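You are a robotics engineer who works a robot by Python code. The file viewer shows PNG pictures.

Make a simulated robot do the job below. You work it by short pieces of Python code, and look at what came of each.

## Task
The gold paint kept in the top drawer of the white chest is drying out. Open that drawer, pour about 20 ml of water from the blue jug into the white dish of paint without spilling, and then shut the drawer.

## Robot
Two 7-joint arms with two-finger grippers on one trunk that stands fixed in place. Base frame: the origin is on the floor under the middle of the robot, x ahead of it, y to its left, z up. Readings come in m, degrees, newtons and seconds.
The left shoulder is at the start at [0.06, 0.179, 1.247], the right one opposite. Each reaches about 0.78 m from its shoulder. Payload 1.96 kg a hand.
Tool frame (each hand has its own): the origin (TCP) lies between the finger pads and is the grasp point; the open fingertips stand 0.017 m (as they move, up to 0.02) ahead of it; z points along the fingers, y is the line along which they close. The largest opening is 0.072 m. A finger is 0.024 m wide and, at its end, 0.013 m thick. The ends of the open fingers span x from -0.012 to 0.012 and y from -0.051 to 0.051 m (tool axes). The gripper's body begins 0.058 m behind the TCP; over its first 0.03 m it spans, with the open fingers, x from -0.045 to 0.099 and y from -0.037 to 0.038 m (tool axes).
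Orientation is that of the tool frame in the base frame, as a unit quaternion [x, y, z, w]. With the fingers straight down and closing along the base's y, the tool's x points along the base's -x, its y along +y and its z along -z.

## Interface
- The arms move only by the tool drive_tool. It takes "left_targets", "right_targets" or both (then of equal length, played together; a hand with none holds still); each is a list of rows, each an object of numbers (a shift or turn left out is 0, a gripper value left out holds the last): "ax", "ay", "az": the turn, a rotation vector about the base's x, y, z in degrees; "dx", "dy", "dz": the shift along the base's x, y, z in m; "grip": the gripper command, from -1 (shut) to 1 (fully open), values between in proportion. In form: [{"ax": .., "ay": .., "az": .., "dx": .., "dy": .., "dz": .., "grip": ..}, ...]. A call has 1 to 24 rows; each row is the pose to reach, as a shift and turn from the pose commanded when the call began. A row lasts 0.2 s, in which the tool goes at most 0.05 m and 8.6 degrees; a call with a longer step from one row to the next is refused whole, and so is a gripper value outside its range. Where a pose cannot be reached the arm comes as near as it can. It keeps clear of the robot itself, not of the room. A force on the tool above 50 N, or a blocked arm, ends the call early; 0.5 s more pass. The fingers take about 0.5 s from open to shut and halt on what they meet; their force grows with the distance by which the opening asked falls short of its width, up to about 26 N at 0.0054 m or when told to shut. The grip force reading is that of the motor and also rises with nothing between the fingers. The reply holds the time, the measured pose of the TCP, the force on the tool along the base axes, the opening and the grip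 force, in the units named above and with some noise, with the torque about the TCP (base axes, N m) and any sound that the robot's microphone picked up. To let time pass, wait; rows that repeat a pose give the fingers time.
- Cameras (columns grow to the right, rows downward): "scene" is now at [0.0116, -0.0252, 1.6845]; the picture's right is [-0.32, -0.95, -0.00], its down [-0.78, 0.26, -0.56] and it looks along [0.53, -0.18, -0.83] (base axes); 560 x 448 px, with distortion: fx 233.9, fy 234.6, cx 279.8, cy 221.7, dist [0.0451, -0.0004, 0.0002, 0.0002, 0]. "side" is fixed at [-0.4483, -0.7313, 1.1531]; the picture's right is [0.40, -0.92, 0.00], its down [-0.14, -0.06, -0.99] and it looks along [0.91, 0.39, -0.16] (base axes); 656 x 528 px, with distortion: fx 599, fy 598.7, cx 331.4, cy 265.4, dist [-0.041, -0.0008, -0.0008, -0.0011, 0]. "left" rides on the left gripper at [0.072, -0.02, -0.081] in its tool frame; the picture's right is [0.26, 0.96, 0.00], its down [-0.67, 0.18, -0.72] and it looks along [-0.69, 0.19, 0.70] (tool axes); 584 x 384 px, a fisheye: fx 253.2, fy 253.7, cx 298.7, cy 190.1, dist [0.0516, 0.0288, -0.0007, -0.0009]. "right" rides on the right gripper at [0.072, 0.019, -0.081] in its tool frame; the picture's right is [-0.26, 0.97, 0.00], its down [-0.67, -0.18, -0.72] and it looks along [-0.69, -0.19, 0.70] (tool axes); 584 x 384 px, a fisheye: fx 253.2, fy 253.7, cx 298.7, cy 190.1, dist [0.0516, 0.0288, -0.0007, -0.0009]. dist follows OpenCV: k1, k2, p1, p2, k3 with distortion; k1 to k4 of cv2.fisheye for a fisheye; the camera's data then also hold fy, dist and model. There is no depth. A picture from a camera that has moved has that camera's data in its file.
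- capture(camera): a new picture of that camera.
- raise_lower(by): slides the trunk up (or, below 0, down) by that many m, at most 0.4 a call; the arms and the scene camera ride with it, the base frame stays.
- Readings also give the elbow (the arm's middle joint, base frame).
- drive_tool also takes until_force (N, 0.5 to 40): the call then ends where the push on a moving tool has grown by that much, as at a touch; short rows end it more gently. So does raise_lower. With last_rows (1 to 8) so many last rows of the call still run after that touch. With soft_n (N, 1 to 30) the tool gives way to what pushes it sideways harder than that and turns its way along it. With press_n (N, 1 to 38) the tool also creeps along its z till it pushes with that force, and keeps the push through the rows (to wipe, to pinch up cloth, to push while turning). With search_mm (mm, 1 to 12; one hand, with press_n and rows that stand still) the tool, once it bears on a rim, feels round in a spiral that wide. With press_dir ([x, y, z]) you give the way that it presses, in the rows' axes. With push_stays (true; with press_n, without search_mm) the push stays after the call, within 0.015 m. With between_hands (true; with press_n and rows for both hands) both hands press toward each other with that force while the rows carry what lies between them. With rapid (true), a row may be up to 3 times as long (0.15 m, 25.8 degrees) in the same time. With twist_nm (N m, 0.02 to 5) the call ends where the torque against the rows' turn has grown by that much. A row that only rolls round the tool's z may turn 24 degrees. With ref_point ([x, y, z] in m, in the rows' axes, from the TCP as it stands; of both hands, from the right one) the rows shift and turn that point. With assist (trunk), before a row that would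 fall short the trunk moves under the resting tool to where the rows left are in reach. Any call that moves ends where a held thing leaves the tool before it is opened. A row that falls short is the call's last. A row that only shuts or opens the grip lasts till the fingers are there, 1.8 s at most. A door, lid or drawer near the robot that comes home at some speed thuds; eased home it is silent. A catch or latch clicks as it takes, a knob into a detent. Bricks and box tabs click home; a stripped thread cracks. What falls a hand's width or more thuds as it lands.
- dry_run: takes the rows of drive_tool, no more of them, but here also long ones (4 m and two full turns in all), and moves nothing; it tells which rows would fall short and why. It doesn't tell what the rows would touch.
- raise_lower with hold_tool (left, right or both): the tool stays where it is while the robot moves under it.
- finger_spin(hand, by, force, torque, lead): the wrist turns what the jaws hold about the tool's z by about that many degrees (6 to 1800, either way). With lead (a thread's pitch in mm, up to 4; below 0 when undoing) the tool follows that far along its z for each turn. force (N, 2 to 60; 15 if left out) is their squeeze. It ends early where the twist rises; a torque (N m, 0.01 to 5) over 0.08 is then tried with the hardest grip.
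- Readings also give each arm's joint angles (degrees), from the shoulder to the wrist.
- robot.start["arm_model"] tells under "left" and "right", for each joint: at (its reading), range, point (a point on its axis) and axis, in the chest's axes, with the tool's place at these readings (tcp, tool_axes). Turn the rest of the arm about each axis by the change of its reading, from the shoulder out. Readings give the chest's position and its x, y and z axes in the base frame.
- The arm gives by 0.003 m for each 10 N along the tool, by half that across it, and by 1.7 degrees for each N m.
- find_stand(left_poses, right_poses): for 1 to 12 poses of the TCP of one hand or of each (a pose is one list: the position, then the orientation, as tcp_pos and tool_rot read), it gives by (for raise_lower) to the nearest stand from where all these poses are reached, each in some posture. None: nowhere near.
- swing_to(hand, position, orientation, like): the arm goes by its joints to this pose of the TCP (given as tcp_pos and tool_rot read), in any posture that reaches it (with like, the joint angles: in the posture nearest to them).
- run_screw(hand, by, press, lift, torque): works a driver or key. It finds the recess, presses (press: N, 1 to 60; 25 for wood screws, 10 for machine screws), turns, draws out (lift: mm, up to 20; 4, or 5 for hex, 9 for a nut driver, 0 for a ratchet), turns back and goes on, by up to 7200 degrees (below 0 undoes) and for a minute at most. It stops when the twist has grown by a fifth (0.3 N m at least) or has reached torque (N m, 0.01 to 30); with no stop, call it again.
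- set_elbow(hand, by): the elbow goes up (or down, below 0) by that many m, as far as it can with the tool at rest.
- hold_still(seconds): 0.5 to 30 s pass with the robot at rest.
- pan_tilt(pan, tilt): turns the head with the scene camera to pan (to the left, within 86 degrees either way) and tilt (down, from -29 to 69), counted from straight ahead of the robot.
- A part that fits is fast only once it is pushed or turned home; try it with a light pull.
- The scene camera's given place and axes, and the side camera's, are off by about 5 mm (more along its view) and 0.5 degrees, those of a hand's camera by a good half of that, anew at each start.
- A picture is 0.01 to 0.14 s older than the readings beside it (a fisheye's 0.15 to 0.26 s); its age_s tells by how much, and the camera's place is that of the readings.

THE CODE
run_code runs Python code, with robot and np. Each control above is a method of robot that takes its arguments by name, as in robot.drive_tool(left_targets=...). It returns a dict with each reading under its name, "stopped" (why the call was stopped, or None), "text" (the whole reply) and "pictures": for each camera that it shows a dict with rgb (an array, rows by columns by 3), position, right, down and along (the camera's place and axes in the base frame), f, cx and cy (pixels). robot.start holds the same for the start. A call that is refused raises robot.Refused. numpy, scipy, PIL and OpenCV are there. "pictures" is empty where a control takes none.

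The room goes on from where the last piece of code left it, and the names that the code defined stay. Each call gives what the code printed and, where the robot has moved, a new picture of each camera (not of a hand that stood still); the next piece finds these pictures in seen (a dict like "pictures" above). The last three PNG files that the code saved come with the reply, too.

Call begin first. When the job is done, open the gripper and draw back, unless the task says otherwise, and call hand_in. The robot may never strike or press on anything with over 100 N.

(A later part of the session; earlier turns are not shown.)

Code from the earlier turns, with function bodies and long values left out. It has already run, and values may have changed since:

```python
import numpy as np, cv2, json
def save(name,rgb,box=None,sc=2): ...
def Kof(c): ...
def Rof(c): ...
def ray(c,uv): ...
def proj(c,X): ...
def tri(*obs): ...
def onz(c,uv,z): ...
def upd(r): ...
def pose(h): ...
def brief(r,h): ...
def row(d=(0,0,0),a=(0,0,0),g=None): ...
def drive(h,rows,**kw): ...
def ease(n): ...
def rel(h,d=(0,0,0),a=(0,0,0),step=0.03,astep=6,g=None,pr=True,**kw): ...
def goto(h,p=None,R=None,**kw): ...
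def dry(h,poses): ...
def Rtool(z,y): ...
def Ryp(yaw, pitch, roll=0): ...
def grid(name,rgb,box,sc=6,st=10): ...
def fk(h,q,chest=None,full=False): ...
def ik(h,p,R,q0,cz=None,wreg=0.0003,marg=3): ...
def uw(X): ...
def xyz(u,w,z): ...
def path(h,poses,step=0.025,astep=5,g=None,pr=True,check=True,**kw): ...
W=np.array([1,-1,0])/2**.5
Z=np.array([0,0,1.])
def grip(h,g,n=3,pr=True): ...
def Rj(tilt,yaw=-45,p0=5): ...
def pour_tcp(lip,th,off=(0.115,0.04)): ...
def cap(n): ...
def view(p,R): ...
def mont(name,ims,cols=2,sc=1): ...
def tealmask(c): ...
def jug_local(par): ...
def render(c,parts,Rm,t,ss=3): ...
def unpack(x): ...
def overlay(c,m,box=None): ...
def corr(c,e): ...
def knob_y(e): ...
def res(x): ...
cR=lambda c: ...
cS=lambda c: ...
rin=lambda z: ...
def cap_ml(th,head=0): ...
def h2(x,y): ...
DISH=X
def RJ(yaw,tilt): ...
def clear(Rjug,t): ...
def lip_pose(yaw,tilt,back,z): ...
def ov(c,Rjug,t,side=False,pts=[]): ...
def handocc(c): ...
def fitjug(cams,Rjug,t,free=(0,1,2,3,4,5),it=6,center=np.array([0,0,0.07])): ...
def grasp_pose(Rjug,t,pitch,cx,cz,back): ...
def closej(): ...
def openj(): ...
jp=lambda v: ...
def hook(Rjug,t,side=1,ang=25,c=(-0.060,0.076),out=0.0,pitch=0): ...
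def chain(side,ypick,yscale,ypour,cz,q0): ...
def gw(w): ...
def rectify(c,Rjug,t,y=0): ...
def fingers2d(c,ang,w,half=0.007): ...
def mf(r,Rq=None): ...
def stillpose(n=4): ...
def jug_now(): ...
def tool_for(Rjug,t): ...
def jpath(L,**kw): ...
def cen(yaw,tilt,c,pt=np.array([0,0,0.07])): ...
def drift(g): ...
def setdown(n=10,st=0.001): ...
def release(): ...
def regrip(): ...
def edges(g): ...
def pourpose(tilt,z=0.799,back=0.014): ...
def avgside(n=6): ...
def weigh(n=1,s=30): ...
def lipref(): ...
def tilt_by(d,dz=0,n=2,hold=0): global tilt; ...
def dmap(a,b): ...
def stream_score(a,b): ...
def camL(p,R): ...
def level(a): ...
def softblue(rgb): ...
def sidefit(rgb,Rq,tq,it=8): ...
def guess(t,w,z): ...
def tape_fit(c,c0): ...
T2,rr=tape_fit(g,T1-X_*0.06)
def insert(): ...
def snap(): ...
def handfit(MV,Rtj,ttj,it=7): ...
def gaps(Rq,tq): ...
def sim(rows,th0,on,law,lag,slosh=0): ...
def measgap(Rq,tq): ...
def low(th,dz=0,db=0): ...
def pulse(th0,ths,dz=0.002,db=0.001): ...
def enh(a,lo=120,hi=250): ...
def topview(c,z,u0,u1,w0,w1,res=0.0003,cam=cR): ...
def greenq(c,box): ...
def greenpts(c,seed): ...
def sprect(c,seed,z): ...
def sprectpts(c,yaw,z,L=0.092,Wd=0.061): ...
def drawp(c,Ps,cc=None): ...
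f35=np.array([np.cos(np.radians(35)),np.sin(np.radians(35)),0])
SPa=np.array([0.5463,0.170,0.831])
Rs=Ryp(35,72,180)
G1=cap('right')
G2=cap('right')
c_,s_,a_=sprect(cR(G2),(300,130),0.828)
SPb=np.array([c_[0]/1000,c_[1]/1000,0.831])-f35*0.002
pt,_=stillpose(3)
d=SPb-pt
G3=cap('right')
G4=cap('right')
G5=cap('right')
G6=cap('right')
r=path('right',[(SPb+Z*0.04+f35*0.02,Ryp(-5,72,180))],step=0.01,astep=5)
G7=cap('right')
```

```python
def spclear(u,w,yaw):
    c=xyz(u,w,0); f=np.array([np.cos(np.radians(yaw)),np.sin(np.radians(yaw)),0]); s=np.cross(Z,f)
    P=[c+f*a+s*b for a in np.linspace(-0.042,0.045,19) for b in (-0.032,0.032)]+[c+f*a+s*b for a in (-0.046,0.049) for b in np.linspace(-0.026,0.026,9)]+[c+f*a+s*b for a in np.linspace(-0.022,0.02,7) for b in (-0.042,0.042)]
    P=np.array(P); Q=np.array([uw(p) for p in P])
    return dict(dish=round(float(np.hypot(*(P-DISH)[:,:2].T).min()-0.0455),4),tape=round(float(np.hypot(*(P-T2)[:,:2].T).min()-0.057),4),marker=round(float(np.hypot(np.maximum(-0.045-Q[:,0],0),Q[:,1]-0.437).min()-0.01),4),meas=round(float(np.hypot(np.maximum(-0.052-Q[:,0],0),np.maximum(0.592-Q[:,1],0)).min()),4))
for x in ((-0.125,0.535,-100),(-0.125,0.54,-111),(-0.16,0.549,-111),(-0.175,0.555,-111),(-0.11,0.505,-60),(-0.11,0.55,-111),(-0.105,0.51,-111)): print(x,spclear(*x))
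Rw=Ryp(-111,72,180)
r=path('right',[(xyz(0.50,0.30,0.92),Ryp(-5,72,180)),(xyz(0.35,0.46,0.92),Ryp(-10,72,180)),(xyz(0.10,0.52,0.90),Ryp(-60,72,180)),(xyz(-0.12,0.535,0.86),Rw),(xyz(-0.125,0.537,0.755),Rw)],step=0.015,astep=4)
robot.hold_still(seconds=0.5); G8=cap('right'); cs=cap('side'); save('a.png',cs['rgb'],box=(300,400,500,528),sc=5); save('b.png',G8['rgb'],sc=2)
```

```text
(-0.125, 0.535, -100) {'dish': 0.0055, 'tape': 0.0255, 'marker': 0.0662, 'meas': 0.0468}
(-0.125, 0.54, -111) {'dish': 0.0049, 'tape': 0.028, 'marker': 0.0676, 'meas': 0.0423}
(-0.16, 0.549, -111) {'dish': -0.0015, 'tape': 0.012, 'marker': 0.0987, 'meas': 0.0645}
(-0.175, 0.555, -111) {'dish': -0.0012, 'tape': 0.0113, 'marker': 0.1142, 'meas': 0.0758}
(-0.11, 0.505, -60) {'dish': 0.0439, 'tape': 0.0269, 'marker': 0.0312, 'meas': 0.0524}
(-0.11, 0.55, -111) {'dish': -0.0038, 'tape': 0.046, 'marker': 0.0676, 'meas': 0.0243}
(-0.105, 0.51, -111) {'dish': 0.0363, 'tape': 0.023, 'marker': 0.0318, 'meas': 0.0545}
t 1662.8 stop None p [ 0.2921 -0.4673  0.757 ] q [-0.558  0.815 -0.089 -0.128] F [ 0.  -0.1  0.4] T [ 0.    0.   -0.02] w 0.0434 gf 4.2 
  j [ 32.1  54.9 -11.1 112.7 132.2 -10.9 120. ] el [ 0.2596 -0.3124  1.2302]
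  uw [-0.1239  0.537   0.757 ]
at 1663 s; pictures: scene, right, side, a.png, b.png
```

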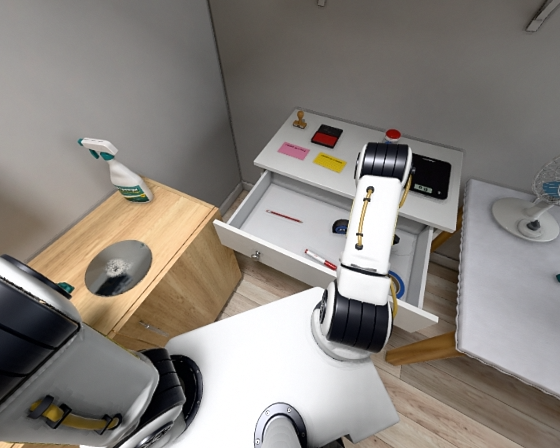

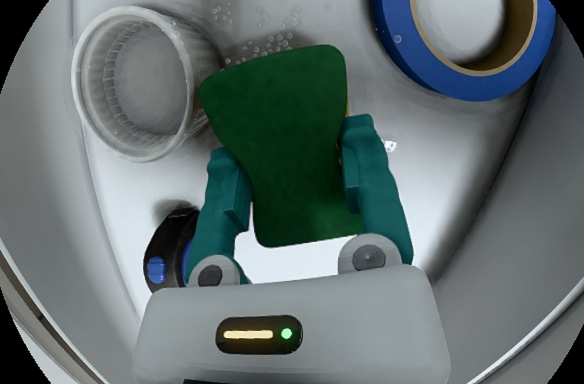

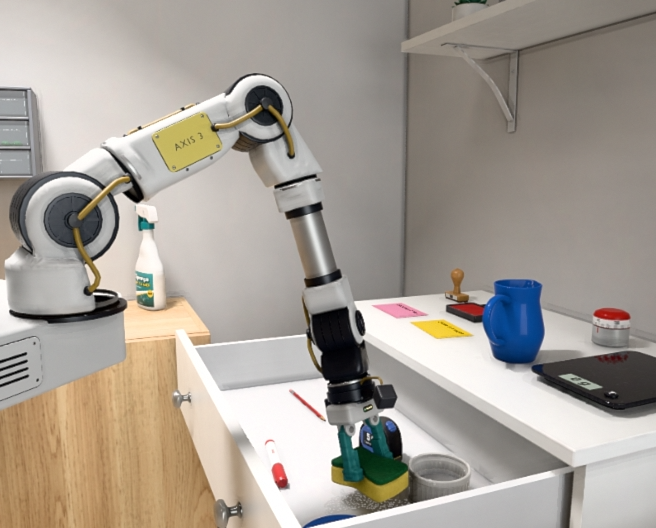

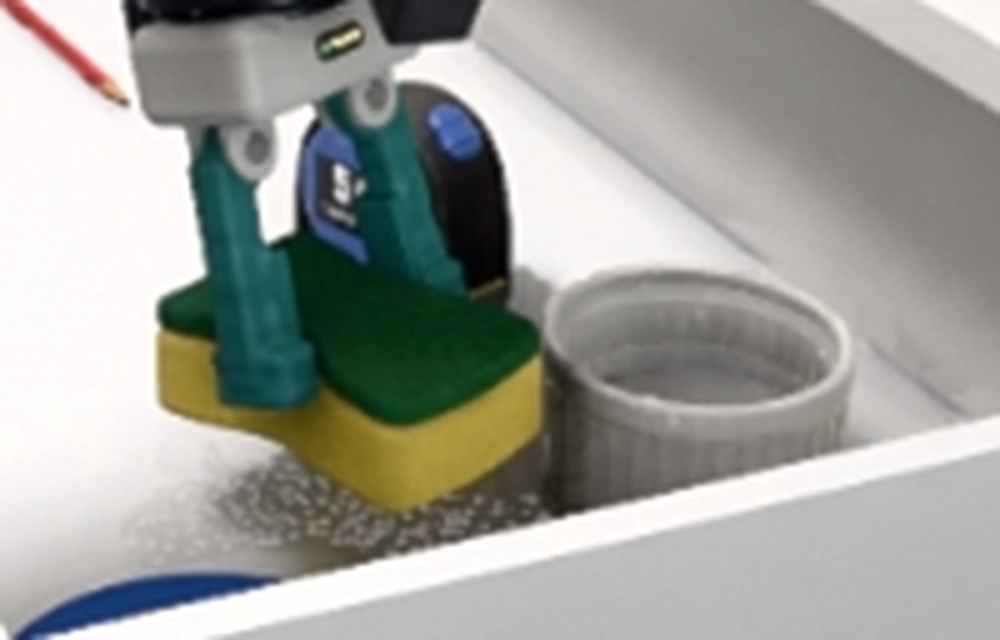

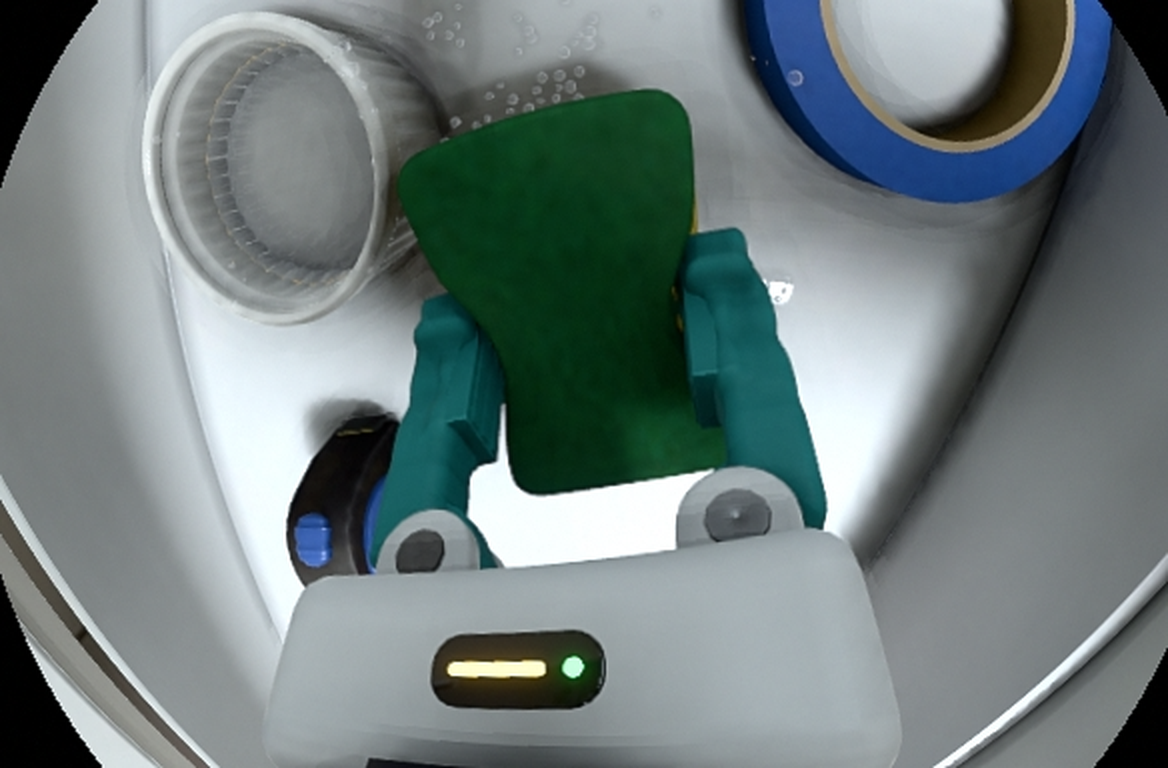

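```python
r=drive('right',[row(-Z*0.004*k) for k in range(1,7)]+[row(-Z*0.024)]*3); print(uw(r['right_tcp_pos']),r['right_mean force'])
for i in range(14):
    r=drive('right',[row(-Z*0.0015)]*5); F=np.array(r['right_mean force']); print(i,uw(r['right_tcp_pos']),F)
    if F[2]>1.8 or r['stopped'] or r['right_tcp_pos'][2]<0.714: break
r=upd(robot.hold_still(seconds=3)); print(r['right_mean force']); z_dab=stillpose(2)[0][2]; print(z_dab)
cs=cap('side'); 
r=path('right',[(xyz(-0.125,0.537,0.76),Rw),(xyz(-0.05,0.50,0.83),Rw)],step=0.008)
robot.hold_still(seconds=0.5); G9=cap('right'); cs2=cap('side')
mont('a.png',[cs['rgb'][400:528,300:500],cs2['rgb'][400:528,300:500]],cols=2,sc=4); save('b.png',G9['rgb'],sc=2)
```

```text
[-0.1246  0.5375  0.734 ] [-0.05, -0.07, 0.06]
0 [-0.1245  0.5382  0.7308] [-0.04 -0.19 -0.05]
1 [-0.123   0.538   0.7299] [-0.06 -0.09 -0.31]
2 [-0.1243  0.5377  0.7284] [0.18 0.14 0.1 ]
3 [-0.1239  0.537   0.7255] [ 0.11 -0.34  0.55]
4 [-0.1245  0.5376  0.7242] [ 0.25 -0.31  1.22]
5 [-0.1232  0.5358  0.7232] [-0.04 -0.42  2.11]
[-0.07, -0.4, 2.4]
0.7232
t 1681.4 stop None p [ 0.3185 -0.3902  0.8291] q [-0.559  0.814 -0.087 -0.131] F [0.7 0.7 0.1] T [ 0.05 -0.03  0.01] w 0.0434 gf 4.2 
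  j [ 24.1  37.6  -5.4 124.6 136.4 -21.6 124.1] el [ 0.2337 -0.2573  1.2966]
  uw [-0.0507  0.5011  0.8291]
at 1682 s; pictures: scene, right, side, a.png, b.png
```

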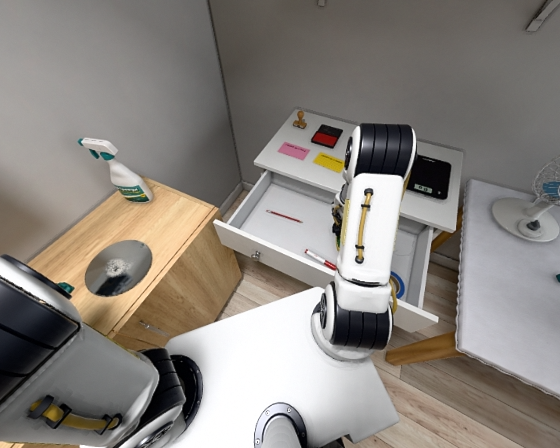

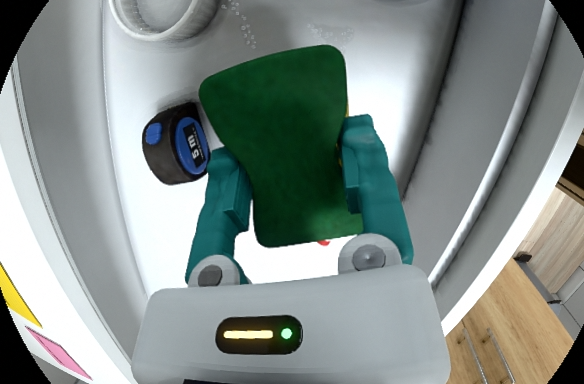

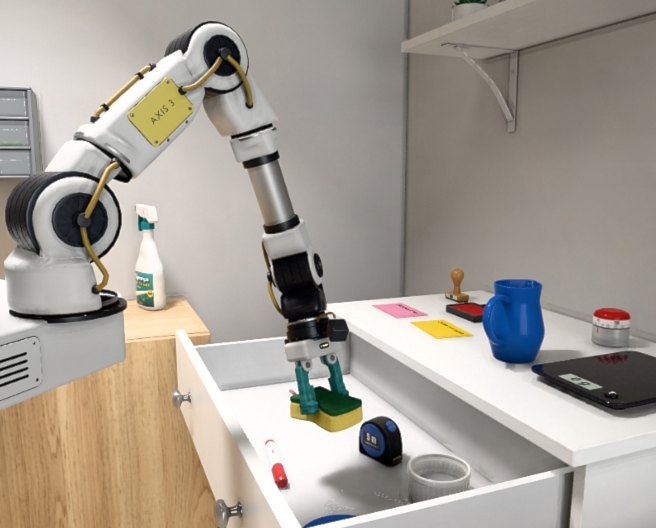

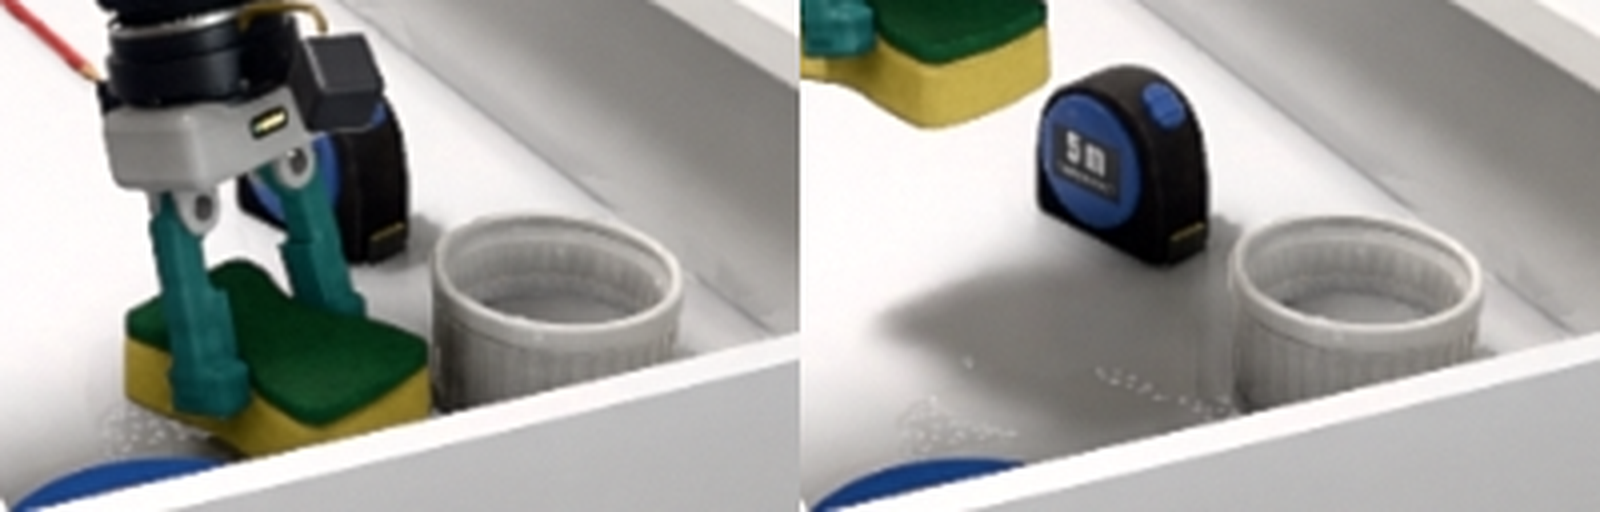

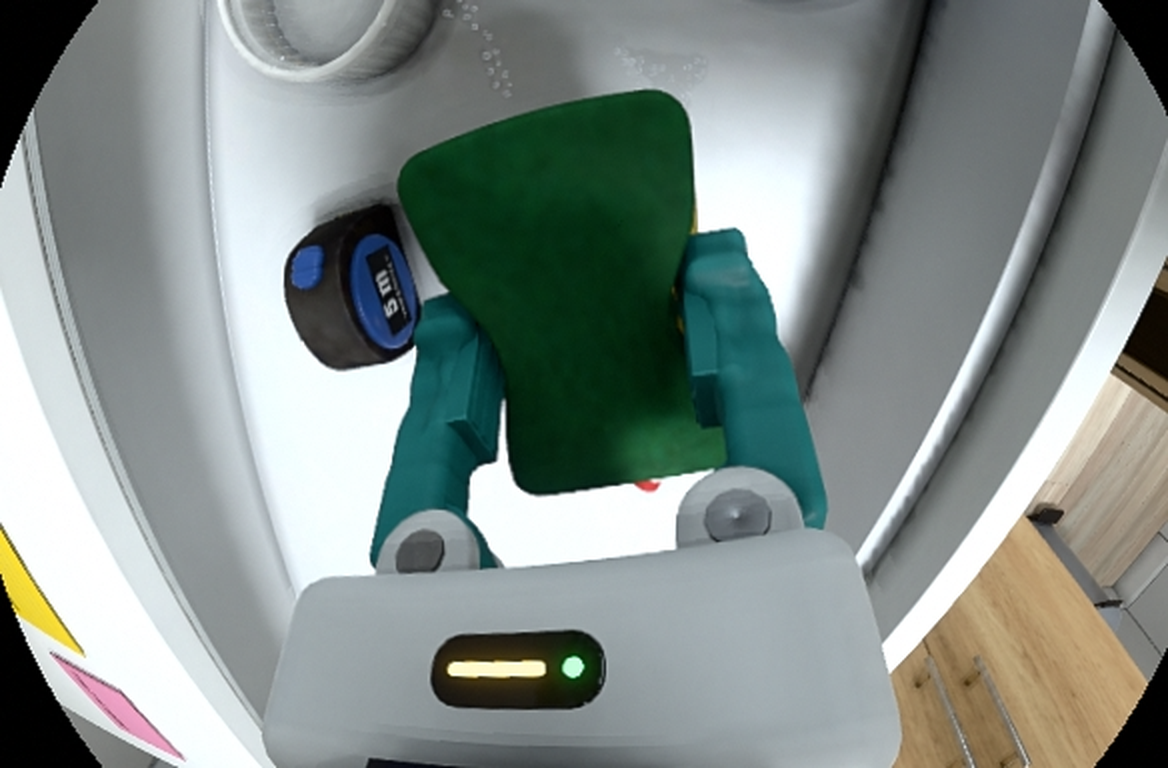

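```python
def covered(Pq,u,w,yaw):
    c=xyz(u,w,0); f=np.array([np.cos(np.radians(yaw)),np.sin(np.radians(yaw)),0]); s=np.cross(Z,f)
    D=np.array([xyz(a,b,0) for a,b in Pq])-c; a=D@f; b=D@s
    return (a>-0.043)&(a<0.046)&(np.abs(b)<0.028)&(np.abs(a)+np.abs(b)<0.069)
poly=np.array([(-0.1375,0.595),(-0.165,0.595),(-0.185,0.606),(-0.2,0.609),(-0.205,0.595),(-0.2025,0.5525),(-0.155,0.54),(-0.135,0.51),(-0.133,0.473),(-0.098,0.485),(-0.08,0.518),(-0.103,0.565)],np.float32)
Pq=np.array([(u,w) for u in np.arange(-0.22,-0.07,0.003) for w in np.arange(0.46,0.62,0.003) if cv2.pointPolygonTest(poly,(float(u),float(w)),False)>=0]+[(-0.208,0.564),(-0.208,0.536)]*4)
rem=Pq[~covered(Pq,-0.124,0.537,-111)]
cands=[]
for yaw in (-135,-125,-115,-105,-95,-85,-75,-65,-55,-45):
    for u in np.arange(-0.215,-0.08,0.005):
        for w in np.arange(0.49,0.575,0.003):
            cv_=covered(rem[::4],u,w,yaw).sum()
            if cv_>8:
                cl=spclear(u,w,yaw)
                if min(cl.values())>0.003: cands.append((u,w,yaw))
plan=[]
for k in range(5):
    sc_=[covered(rem,*c).sum() for c in cands]; c=cands[int(np.argmax(sc_))]; print(np.round(c,3),max(sc_),len(rem),spclear(*c)); plan.append(c); rem=rem[~covered(rem,*c)]
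print(np.round(rem,3).tolist())
```

```text
[  -0.205    0.565 -105.   ] 171 478 {'dish': 0.0036, 'tape': 0.0063, 'marker': 0.1466, 'meas': 0.1027}
[ -0.12    0.523 -65.   ] 123 307 {'dish': 0.0232, 'tape': 0.0245, 'marker': 0.0523, 'meas': 0.0504}
[ -0.135   0.541 -55.   ] 62 184 {'dish': 0.0033, 'tape': 0.0203, 'marker': 0.0747, 'meas': 0.0511}
[  -0.215    0.568 -125.   ] 19 122 {'dish': 0.0036, 'tape': 0.0117, 'marker': 0.1518, 'meas': 0.1134}
[  -0.12     0.544 -125.   ] 8 103 {'dish': 0.0061, 'tape': 0.0281, 'marker': 0.0687, 'meas': 0.0318}
[[-0.202, 0.598], [-0.202, 0.601], [-0.199, 0.595], [-0.199, 0.598], [-0.199, 0.601], [-0.199, 0.604], [-0.199, 0.607], [-0.196, 0.595], [-0.196, 0.598], [-0.196, 0.601], [-0.196, 0.604], [-0.196, 0.607], [-0.193, 0.595], [-0.193, 0.598], [-0.193, 0.601], [-0.193, 0.604], [-0.193, 0.607], [-0.19, 0.595], [-0.19, 0.598], [-0.19, 0.601], [-0.19, 0.604], [-0.19, 0.607], [-0.187, 0.592], [-0.187, 0.595], [-0.187, 0.598], [-0.187, 0.601], [-0.187, 0.604], [-0.184, 0.592], [-0.184, 0.595], [-0.184, 0.598], [-0.184, 0.601], [-0.184, 0.604], [-0.181, 0.592], [-0.181, 0.595], [-0.181, 0.598], [-0.181, 0.601], [-0.178, 0.592], [-0.178, 0.595], [-0.178, 0.598], [-0.178, 0.601], [-0.175, 0.592], [-0.175, 0.595], [-0.175, 0.598], [-0.172, 0.589], [-0.172, 0.592], [-0.172, 0.595], [-0.172, 0.598], [-0.169, 0.58], [-0.169, 0.589], [-0.169, 0.592], [-0.169, 0.595], [-0.166, 0.583], [-0.166, 0.586], [-0.166, 0.589], [-0.166, 0.592], [-0.166, 0.595], [-0.163, 0.583], [-0.163, 0.586], [-0.163, 0.589], [-0.163, 0.592], [-0.163, 0.595], [-0.16, 0.586], [-0.16, 0.589], [-0.16, 0.592], [-0.16, 0.595], [-0.157, 0.586], [-0.157, 0.589], [-0.157, 0.592], [-0.157, 0.595], [-0.154, 0.586], [-0.154, 0.589], [-0.154, 0.592], [-0.154, 0.595], [-0.151, 0.586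], [-0.151, 0.589], [-0.151, 0.592], [-0.151, 0.595], [-0.148, 0.586], [-0.148, 0.589], [-0.148, 0.592], [-0.148, 0.595], [-0.145, 0.586], [-0.145, 0.589], [-0.145, 0.592], [-0.145, 0.595], [-0.142, 0.589], [-0.142, 0.592], [-0.142, 0.595], [-0.139, 0.589], [-0.139, 0.592], [-0.139, 0.595], [-0.136, 0.589], [-0.136, 0.592], [-0.133, 0.475], [-0.133, 0.589]]
at 1682 s; pictures: none, as the robot has not moved
```

```python
def dab(u,w,yaw,slide=None,hold=2.5):
    Rd=Ryp(yaw,72,180)
    r=path('right',[(xyz(u,w,0.78),Rd)],step=0.012,astep=5,pr=False)
    if r is None: return False
    tg=xyz(u,w,0.7235); pt,_=stillpose(2); d=tg-pt
    r=drive('right',[row([d[0],d[1],0])]*2)
    r=drive('right',[row(Z*d[2]*k/12) for k in range(1,13)],until_force=3.0)
    r=upd(robot.hold_still(seconds=1)); print('dab',uw(r['right_tcp_pos']),r['right_mean force'])
    if r['right_tcp_pos'][2]<0.729 and r['right_mean force'][2]<1.3: r=drive('right',[row(-Z*0.0012)]*4)
    if slide is not None and r['right_tcp_pos'][2]<0.729:
        slide=np.array(slide); r=drive('right',[row(slide*k/5) for k in range(1,6)]+[row(slide)]*3); print('  slid',uw(r['right_tcp_pos']),r['right_mean force'])
        robot.hold_still(seconds=1); r=drive('right',[row(-slide*k/4) for k in range(1,5)])
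    r=upd(robot.hold_still(seconds=hold))
    r=drive('right',[row(Z*0.007*k) for k in range(1,9)]); return True
print(spclear(-0.113,0.497,-111))
dab(-0.113,0.497,-111)
dab(-0.205,0.565,-105)
dab(-0.135,0.540,-55)
r=path('right',[(xyz(-0.10,0.535,0.79),Ryp(-80,72,180))],step=0.012,pr=False)
robot.hold_still(seconds=0.5); G10=cap('right'); cs2=cap('side')
save('a.png',cs2['rgb'][400:528,300:500],sc=5); save('b.png',G10['rgb'],sc=2.5)
```

```text
{'dish': 0.048, 'tape': 0.0098, 'marker': 0.0305, 'meas': 0.0696}
dab [-0.1129  0.4978  0.7244] [0.06, -0.47, 1.65]
dab [-0.2053  0.5651  0.7249] [0.18, -0.56, 1.48]
dab [-0.1333  0.5416  0.7255] [0.27, -0.3, 1.95]
at 1728 s; pictures: scene, right, side, a.png, b.png
```

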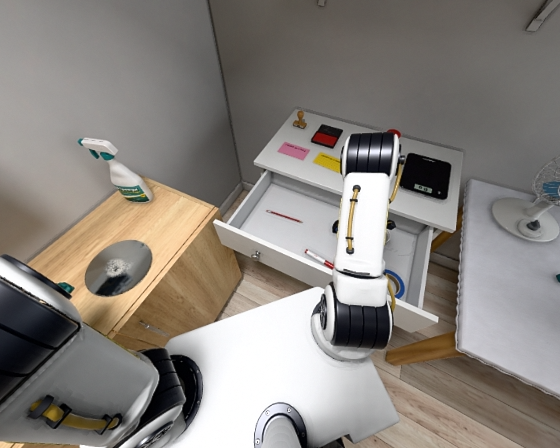

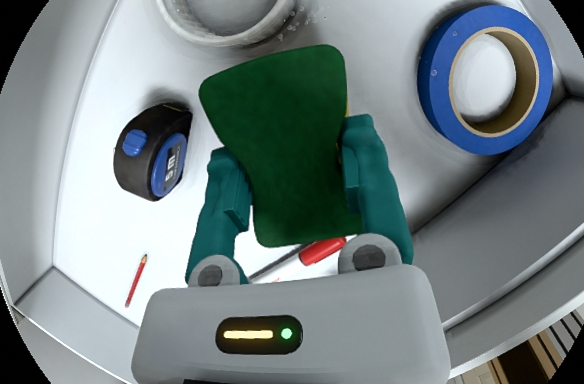

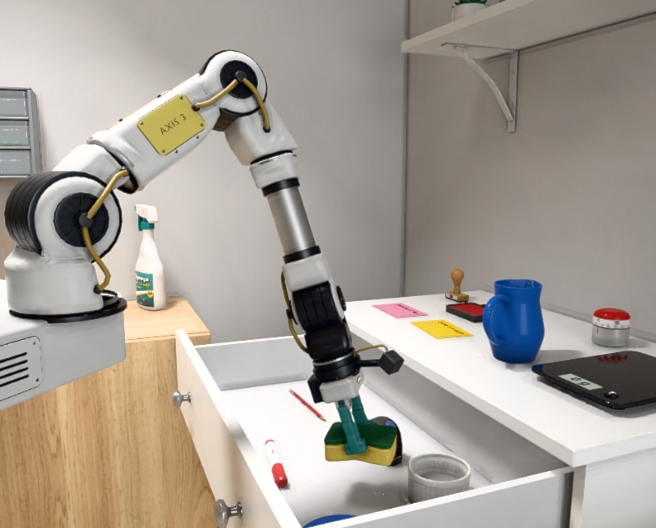

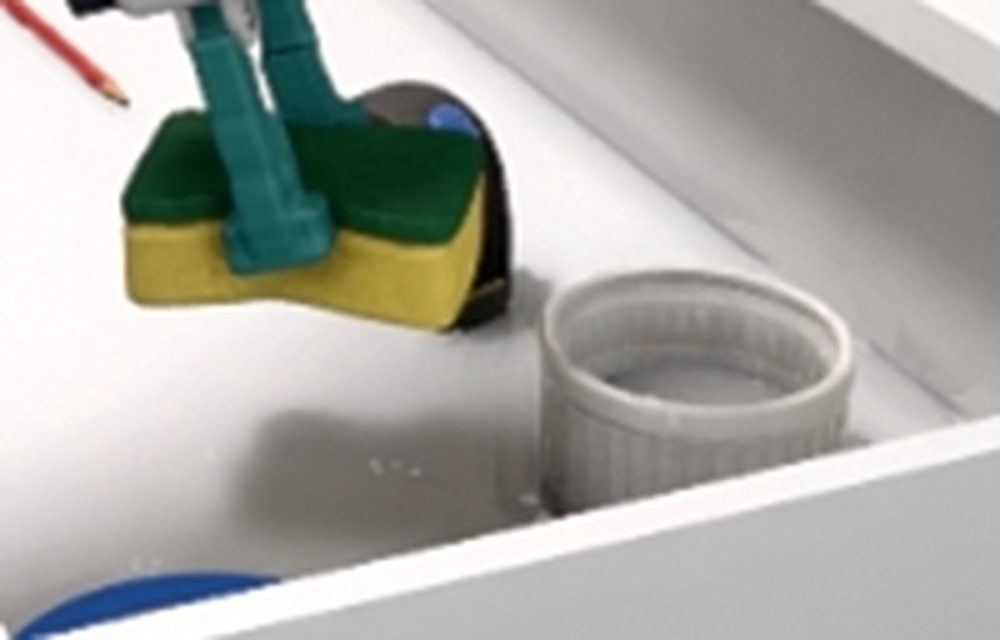

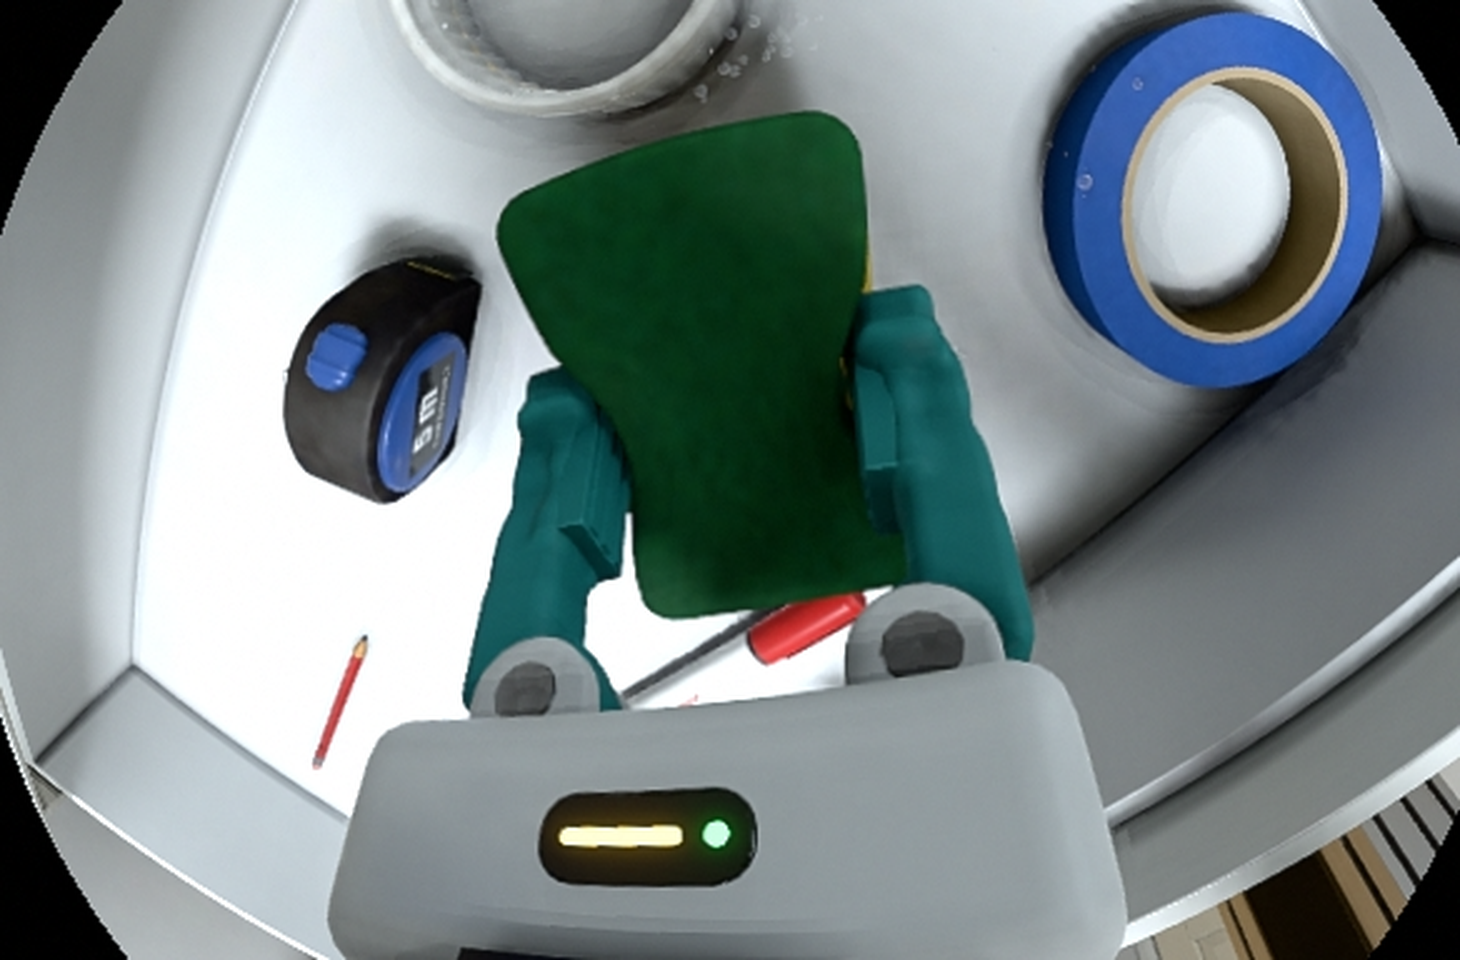

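```python
for px in ((385,465),(145,563),(210,455),(530,500)): print(uw(onz(cS(cs2),(300+px[0]/5,400+px[1]/5),0.69)))
for px in ((700,92),(730,70),(780,45),(755,20),(810,20)): print(uw(onz(cR(G10),(px[0]/2.5,px[1]/2.5),0.69)))
for x in ((-0.103,0.534,-45),(-0.115,0.503,-50),(-0.197,0.563,-92)): print(x,spclear(*x))
dab(-0.103,0.534,-45); dab(-0.115,0.503,-50); dab(-0.197,0.563,-92,slide=xyz(0.002,0.003,0))
r=path('right',[(xyz(-0.10,0.535,0.80),Ryp(-80,72,180))],step=0.012,pr=False)
robot.hold_still(seconds=0.5); G11=cap('right'); cs2=cap('side')
save('a.png',cs2['rgb'][400:528,300:500],sc=5); save('b.png',G11['rgb'],sc=2.5)
```

```text
[-0.1112  0.5602  0.69  ]
[-0.1328  0.4765  0.69  ]
[-0.087   0.5149  0.69  ]
[-0.1439  0.5903  0.69  ]
[-0.1381  0.5939  0.69  ]
[-0.1488  0.5913  0.69  ]
[-0.164  0.585  0.69 ]
[-0.1649  0.5954  0.69  ]
[-0.1754  0.5834  0.69  ]
(-0.103, 0.534, -45) {'dish': 0.0128, 'tape': 0.0418, 'marker': 0.0502, 'meas': 0.023}
(-0.115, 0.503, -50) {'dish': 0.0427, 'tape': 0.0184, 'marker': 0.0337, 'meas': 0.0542}
(-0.197, 0.563, -92) {'dish': 0.0, 'tape': 0.0052, 'marker': 0.1411, 'meas': 0.0986}
dab [-0.1034  0.5349  0.7236] [0.74, -0.79, 2.46]
dab [-0.1134  0.5013  0.7242] [0.03, -0.24, 1.76]
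dab [-0.1974  0.5635  0.7263] [0.29, -0.24, 1.54]
  slid [-0.1948  0.5649  0.7261] [-0.98, -0.18, 1.23]
at 1775 s; pictures: scene, right, side, a.png, b.png
```

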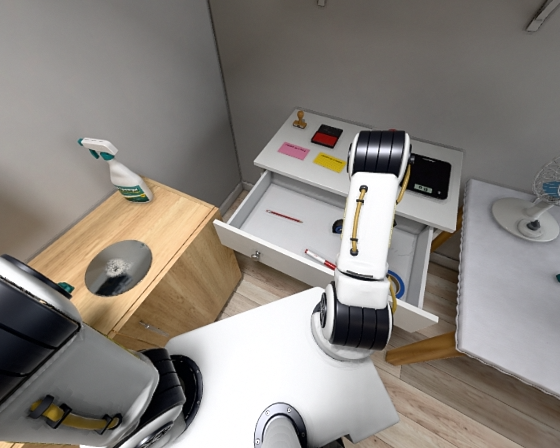

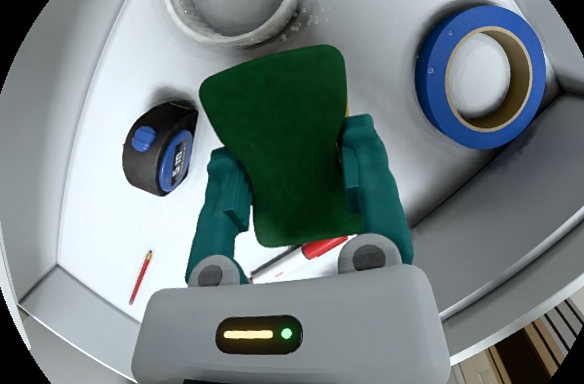

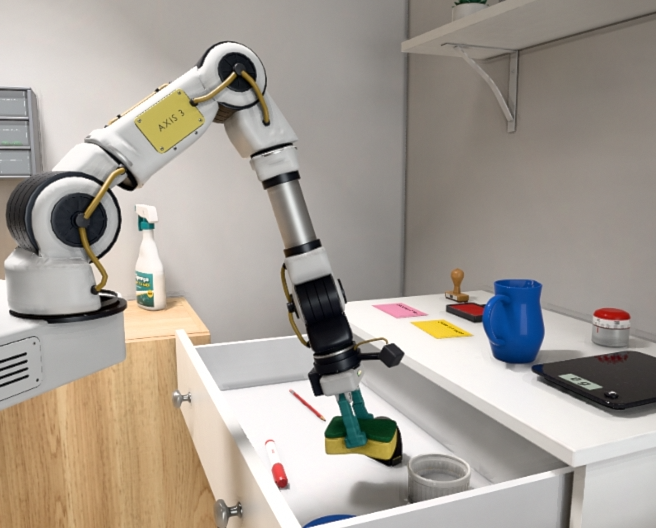

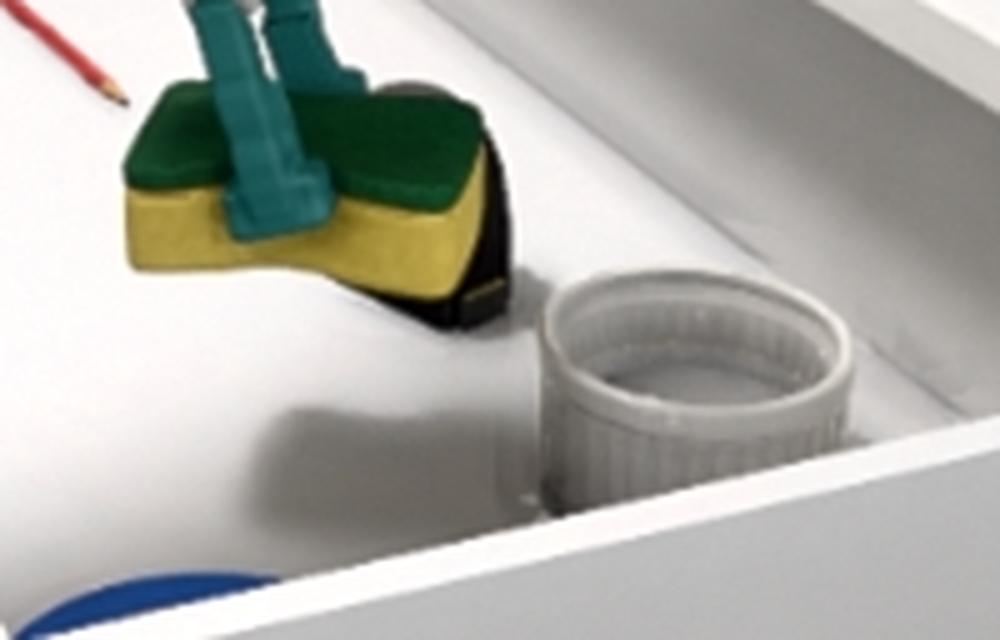

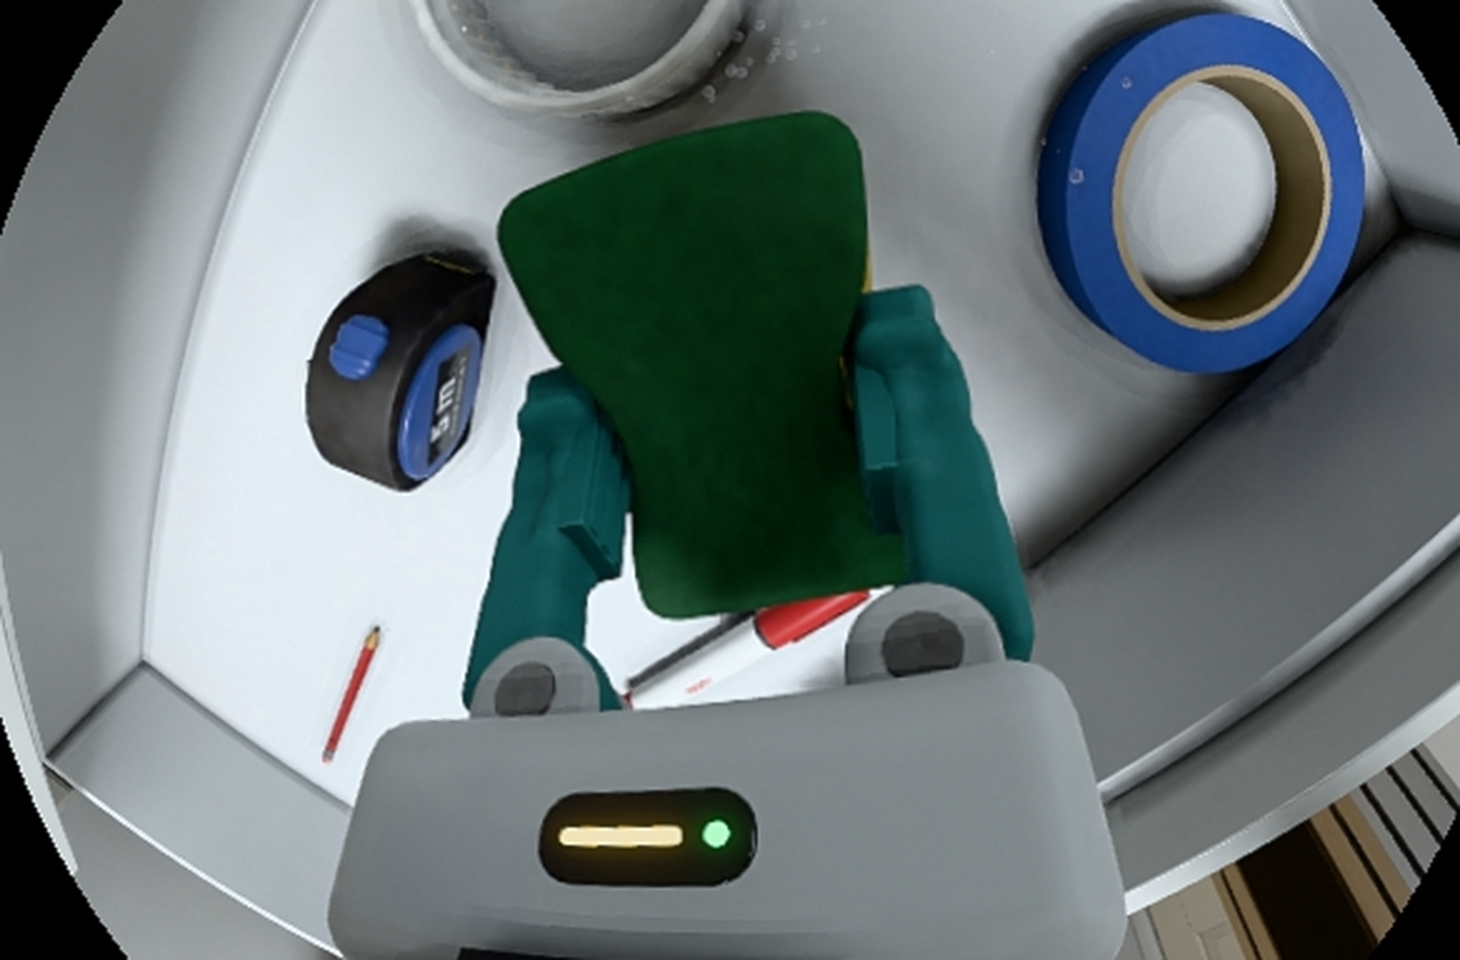

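```python
cl=spclear(-0.147,0.540,-43); print(cl)
if min(cl.values())>0.002: dab(-0.147,0.540,-43,slide=W*0.005)
r=path('right',[(xyz(-0.10,0.535,0.80),Ryp(-80,72,180))],step=0.012,pr=False)
robot.hold_still(seconds=0.5); G12=cap('right'); cs2=cap('side')
save('a.png',cs2['rgb'][400:528,300:500],sc=5); save('b.png',G12['rgb'],sc=2.5)
```

```text
{'dish': 0.0031, 'tape': 0.0058, 'marker': 0.0833, 'meas': 0.062}
dab [-0.1468  0.5399  0.7249] [-0.2, -0.56, 2.31]
  slid [-0.1476  0.5448  0.7248] [-1.11, 1.08, 2.15]
at 1795 s; pictures: scene, side, a.png, b.png
```

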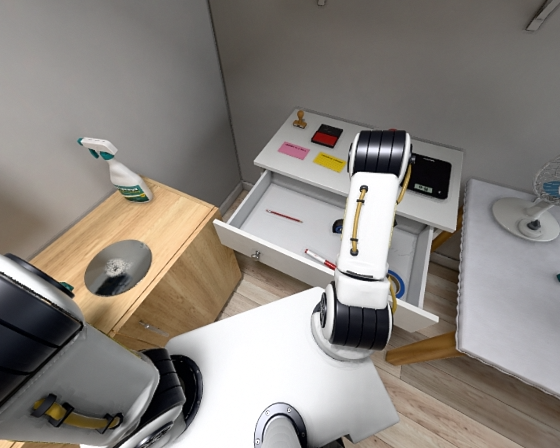

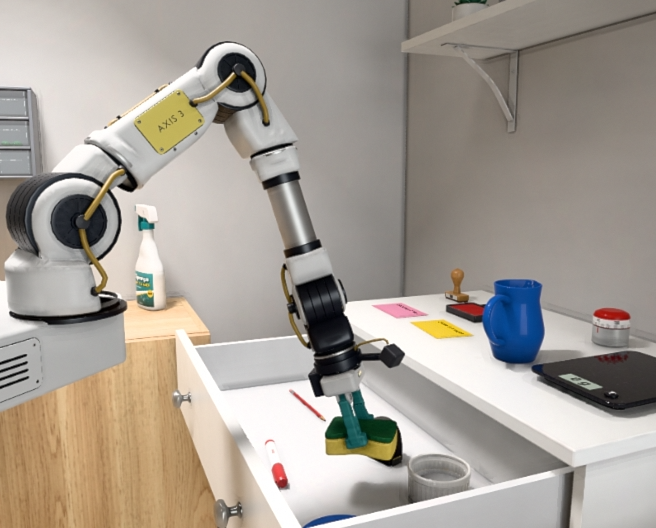

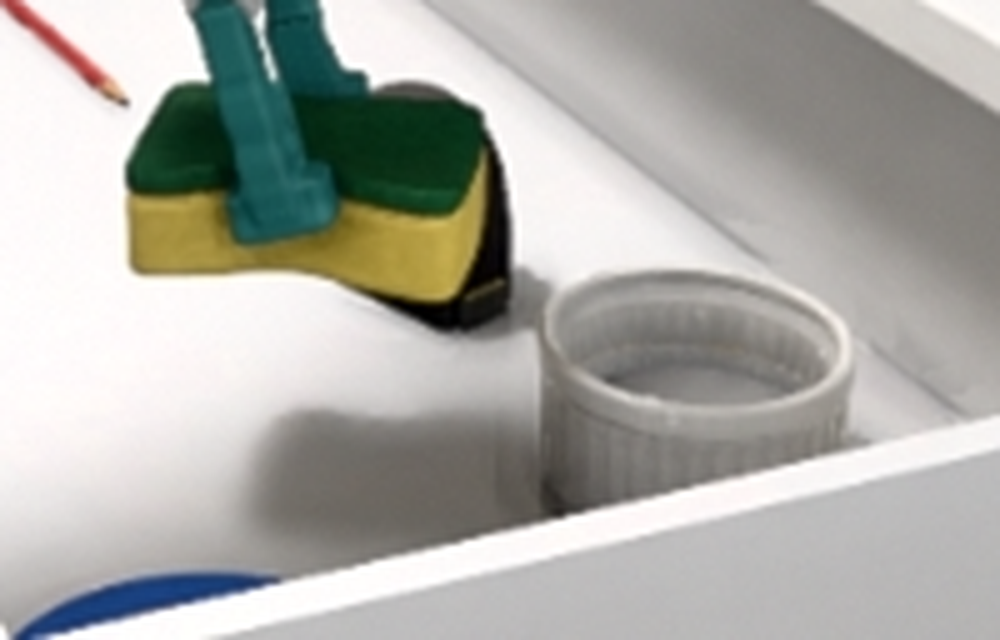

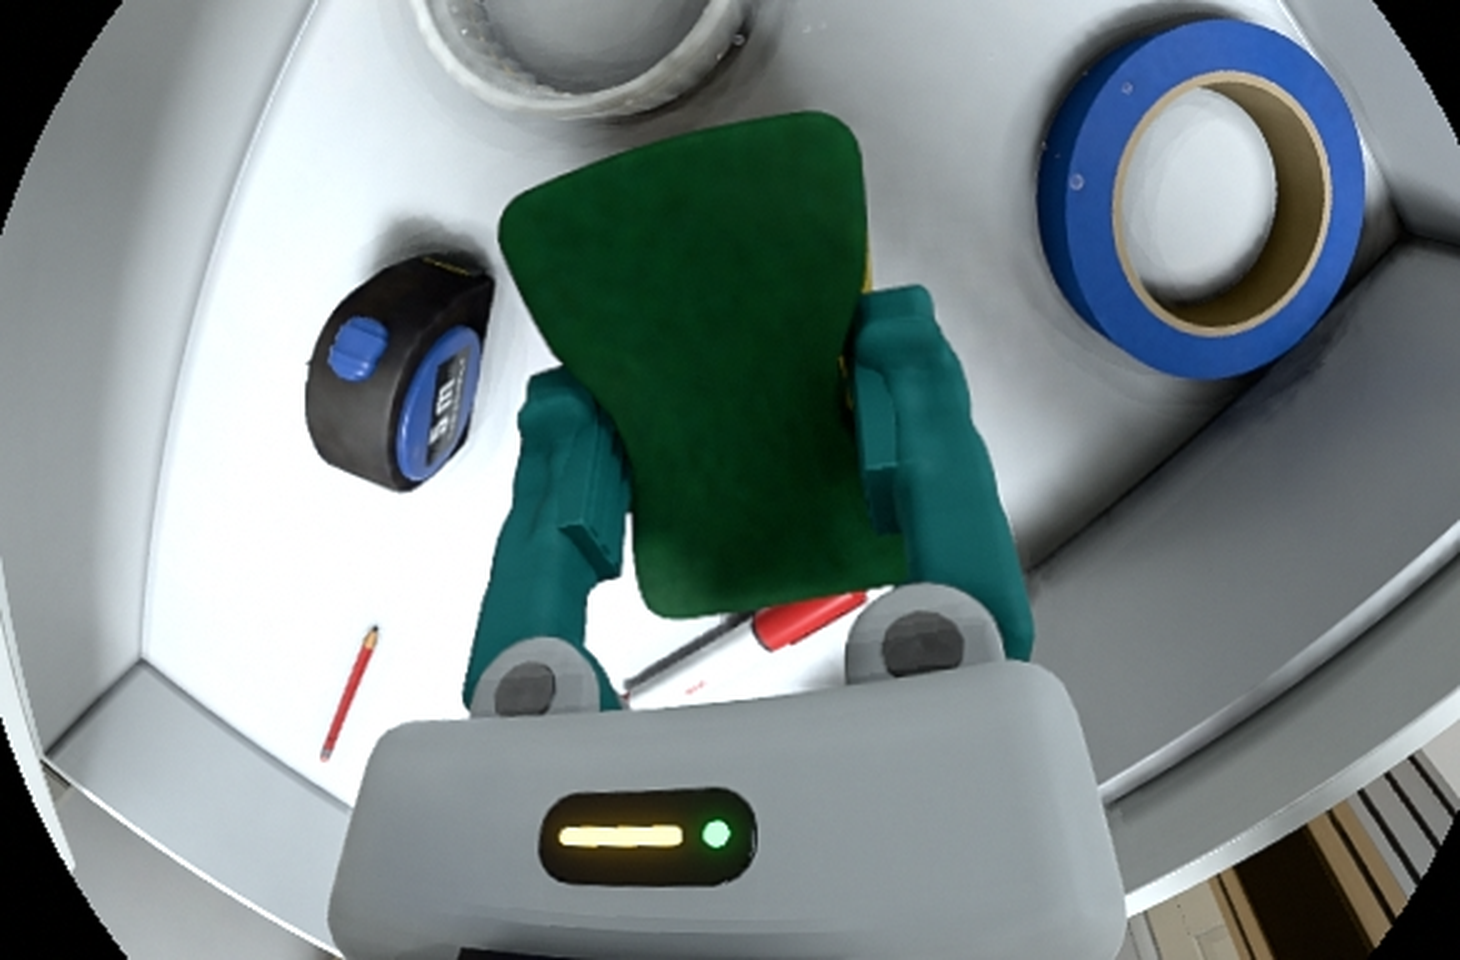

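```python
SPc=xyz(0.545,0.272,0.8320)
r=path('right',[(xyz(-0.08,0.52,0.88),Ryp(-80,72,180)),(xyz(0.10,0.50,0.91),Ryp(-50,72,180)),(xyz(0.35,0.44,0.92),Ryp(0,72,180)),(xyz(0.50,0.29,0.91),Ryp(30,72,180)),(SPc+Z*0.03,Rs),(SPc+Z*0.010,Rs)],step=0.015,astep=4)
assert r is not None and not r['stopped']
for i in range(10):
    r=drive('right',[row(-Z*0.0015)]*5); F=np.array(r['right_mean force']); print(i,uw(r['right_tcp_pos']),F)
    if F[2]>0.7 or r['stopped'] or r['right_tcp_pos'][2]<0.8295: break
H1=cap('right')
r=drive('right',[row(g=gw(w)) for w in (0.05,0.056,0.062,0.068,0.072,0.072,0.072)]); brief(r,'right')
robot.hold_still(seconds=1.5); H2=cap('right')
r=drive('right',[row(Z*0.003*k) for k in range(1,5)]); robot.hold_still(seconds=1); H3=cap('right')
mont('a.png',[H1['rgb'],H2['rgb'],H3['rgb']],cols=2,sc=1.3)
```

```text
t 1808.6 stop None p [0.5792 0.1931 0.8422] q [ 0.942  0.298  0.149 -0.048] F [-0.5 -0.7 -1.4] T [-0.01  0.02  0.  ] w 0.0434 gf 4.2 
  j [-24.3  88.5  50.6  27.2 122.9 -56.8  12.3] el [ 0.2941 -0.0399  1.0871]
  uw [0.5461 0.273  0.8422]
0 [0.5463 0.2714 0.8409] [ 0.22 -0.1  -0.39]
1 [0.5455 0.2725 0.8407] [ 0.38 -0.24 -0.13]
2 [0.5462 0.2732 0.84  ] [ 0.08 -0.09 -0.1 ]
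3 [0.5466 0.2722 0.8379] [ 0.34 -0.13  0.38]
4 [0.5465 0.2726 0.8354] [0.08 0.03 0.61]
5 [0.5451 0.272  0.8349] [ 0.3  -0.18  1.11]
t 1818.5 stop None p [0.5785 0.1935 0.8349] q [ 0.942  0.298  0.148 -0.051] F [ 0.5  0.1 -0.7] T [ 0.02  0.01 -0.03] w 0.0719 gf 0.0 
  j [-24.9  90.   51.   25.3 123.  -56.6  11.4] el [ 0.2929 -0.0399  1.0779]
at 1822 s; pictures: scene, right, side, a.png
```

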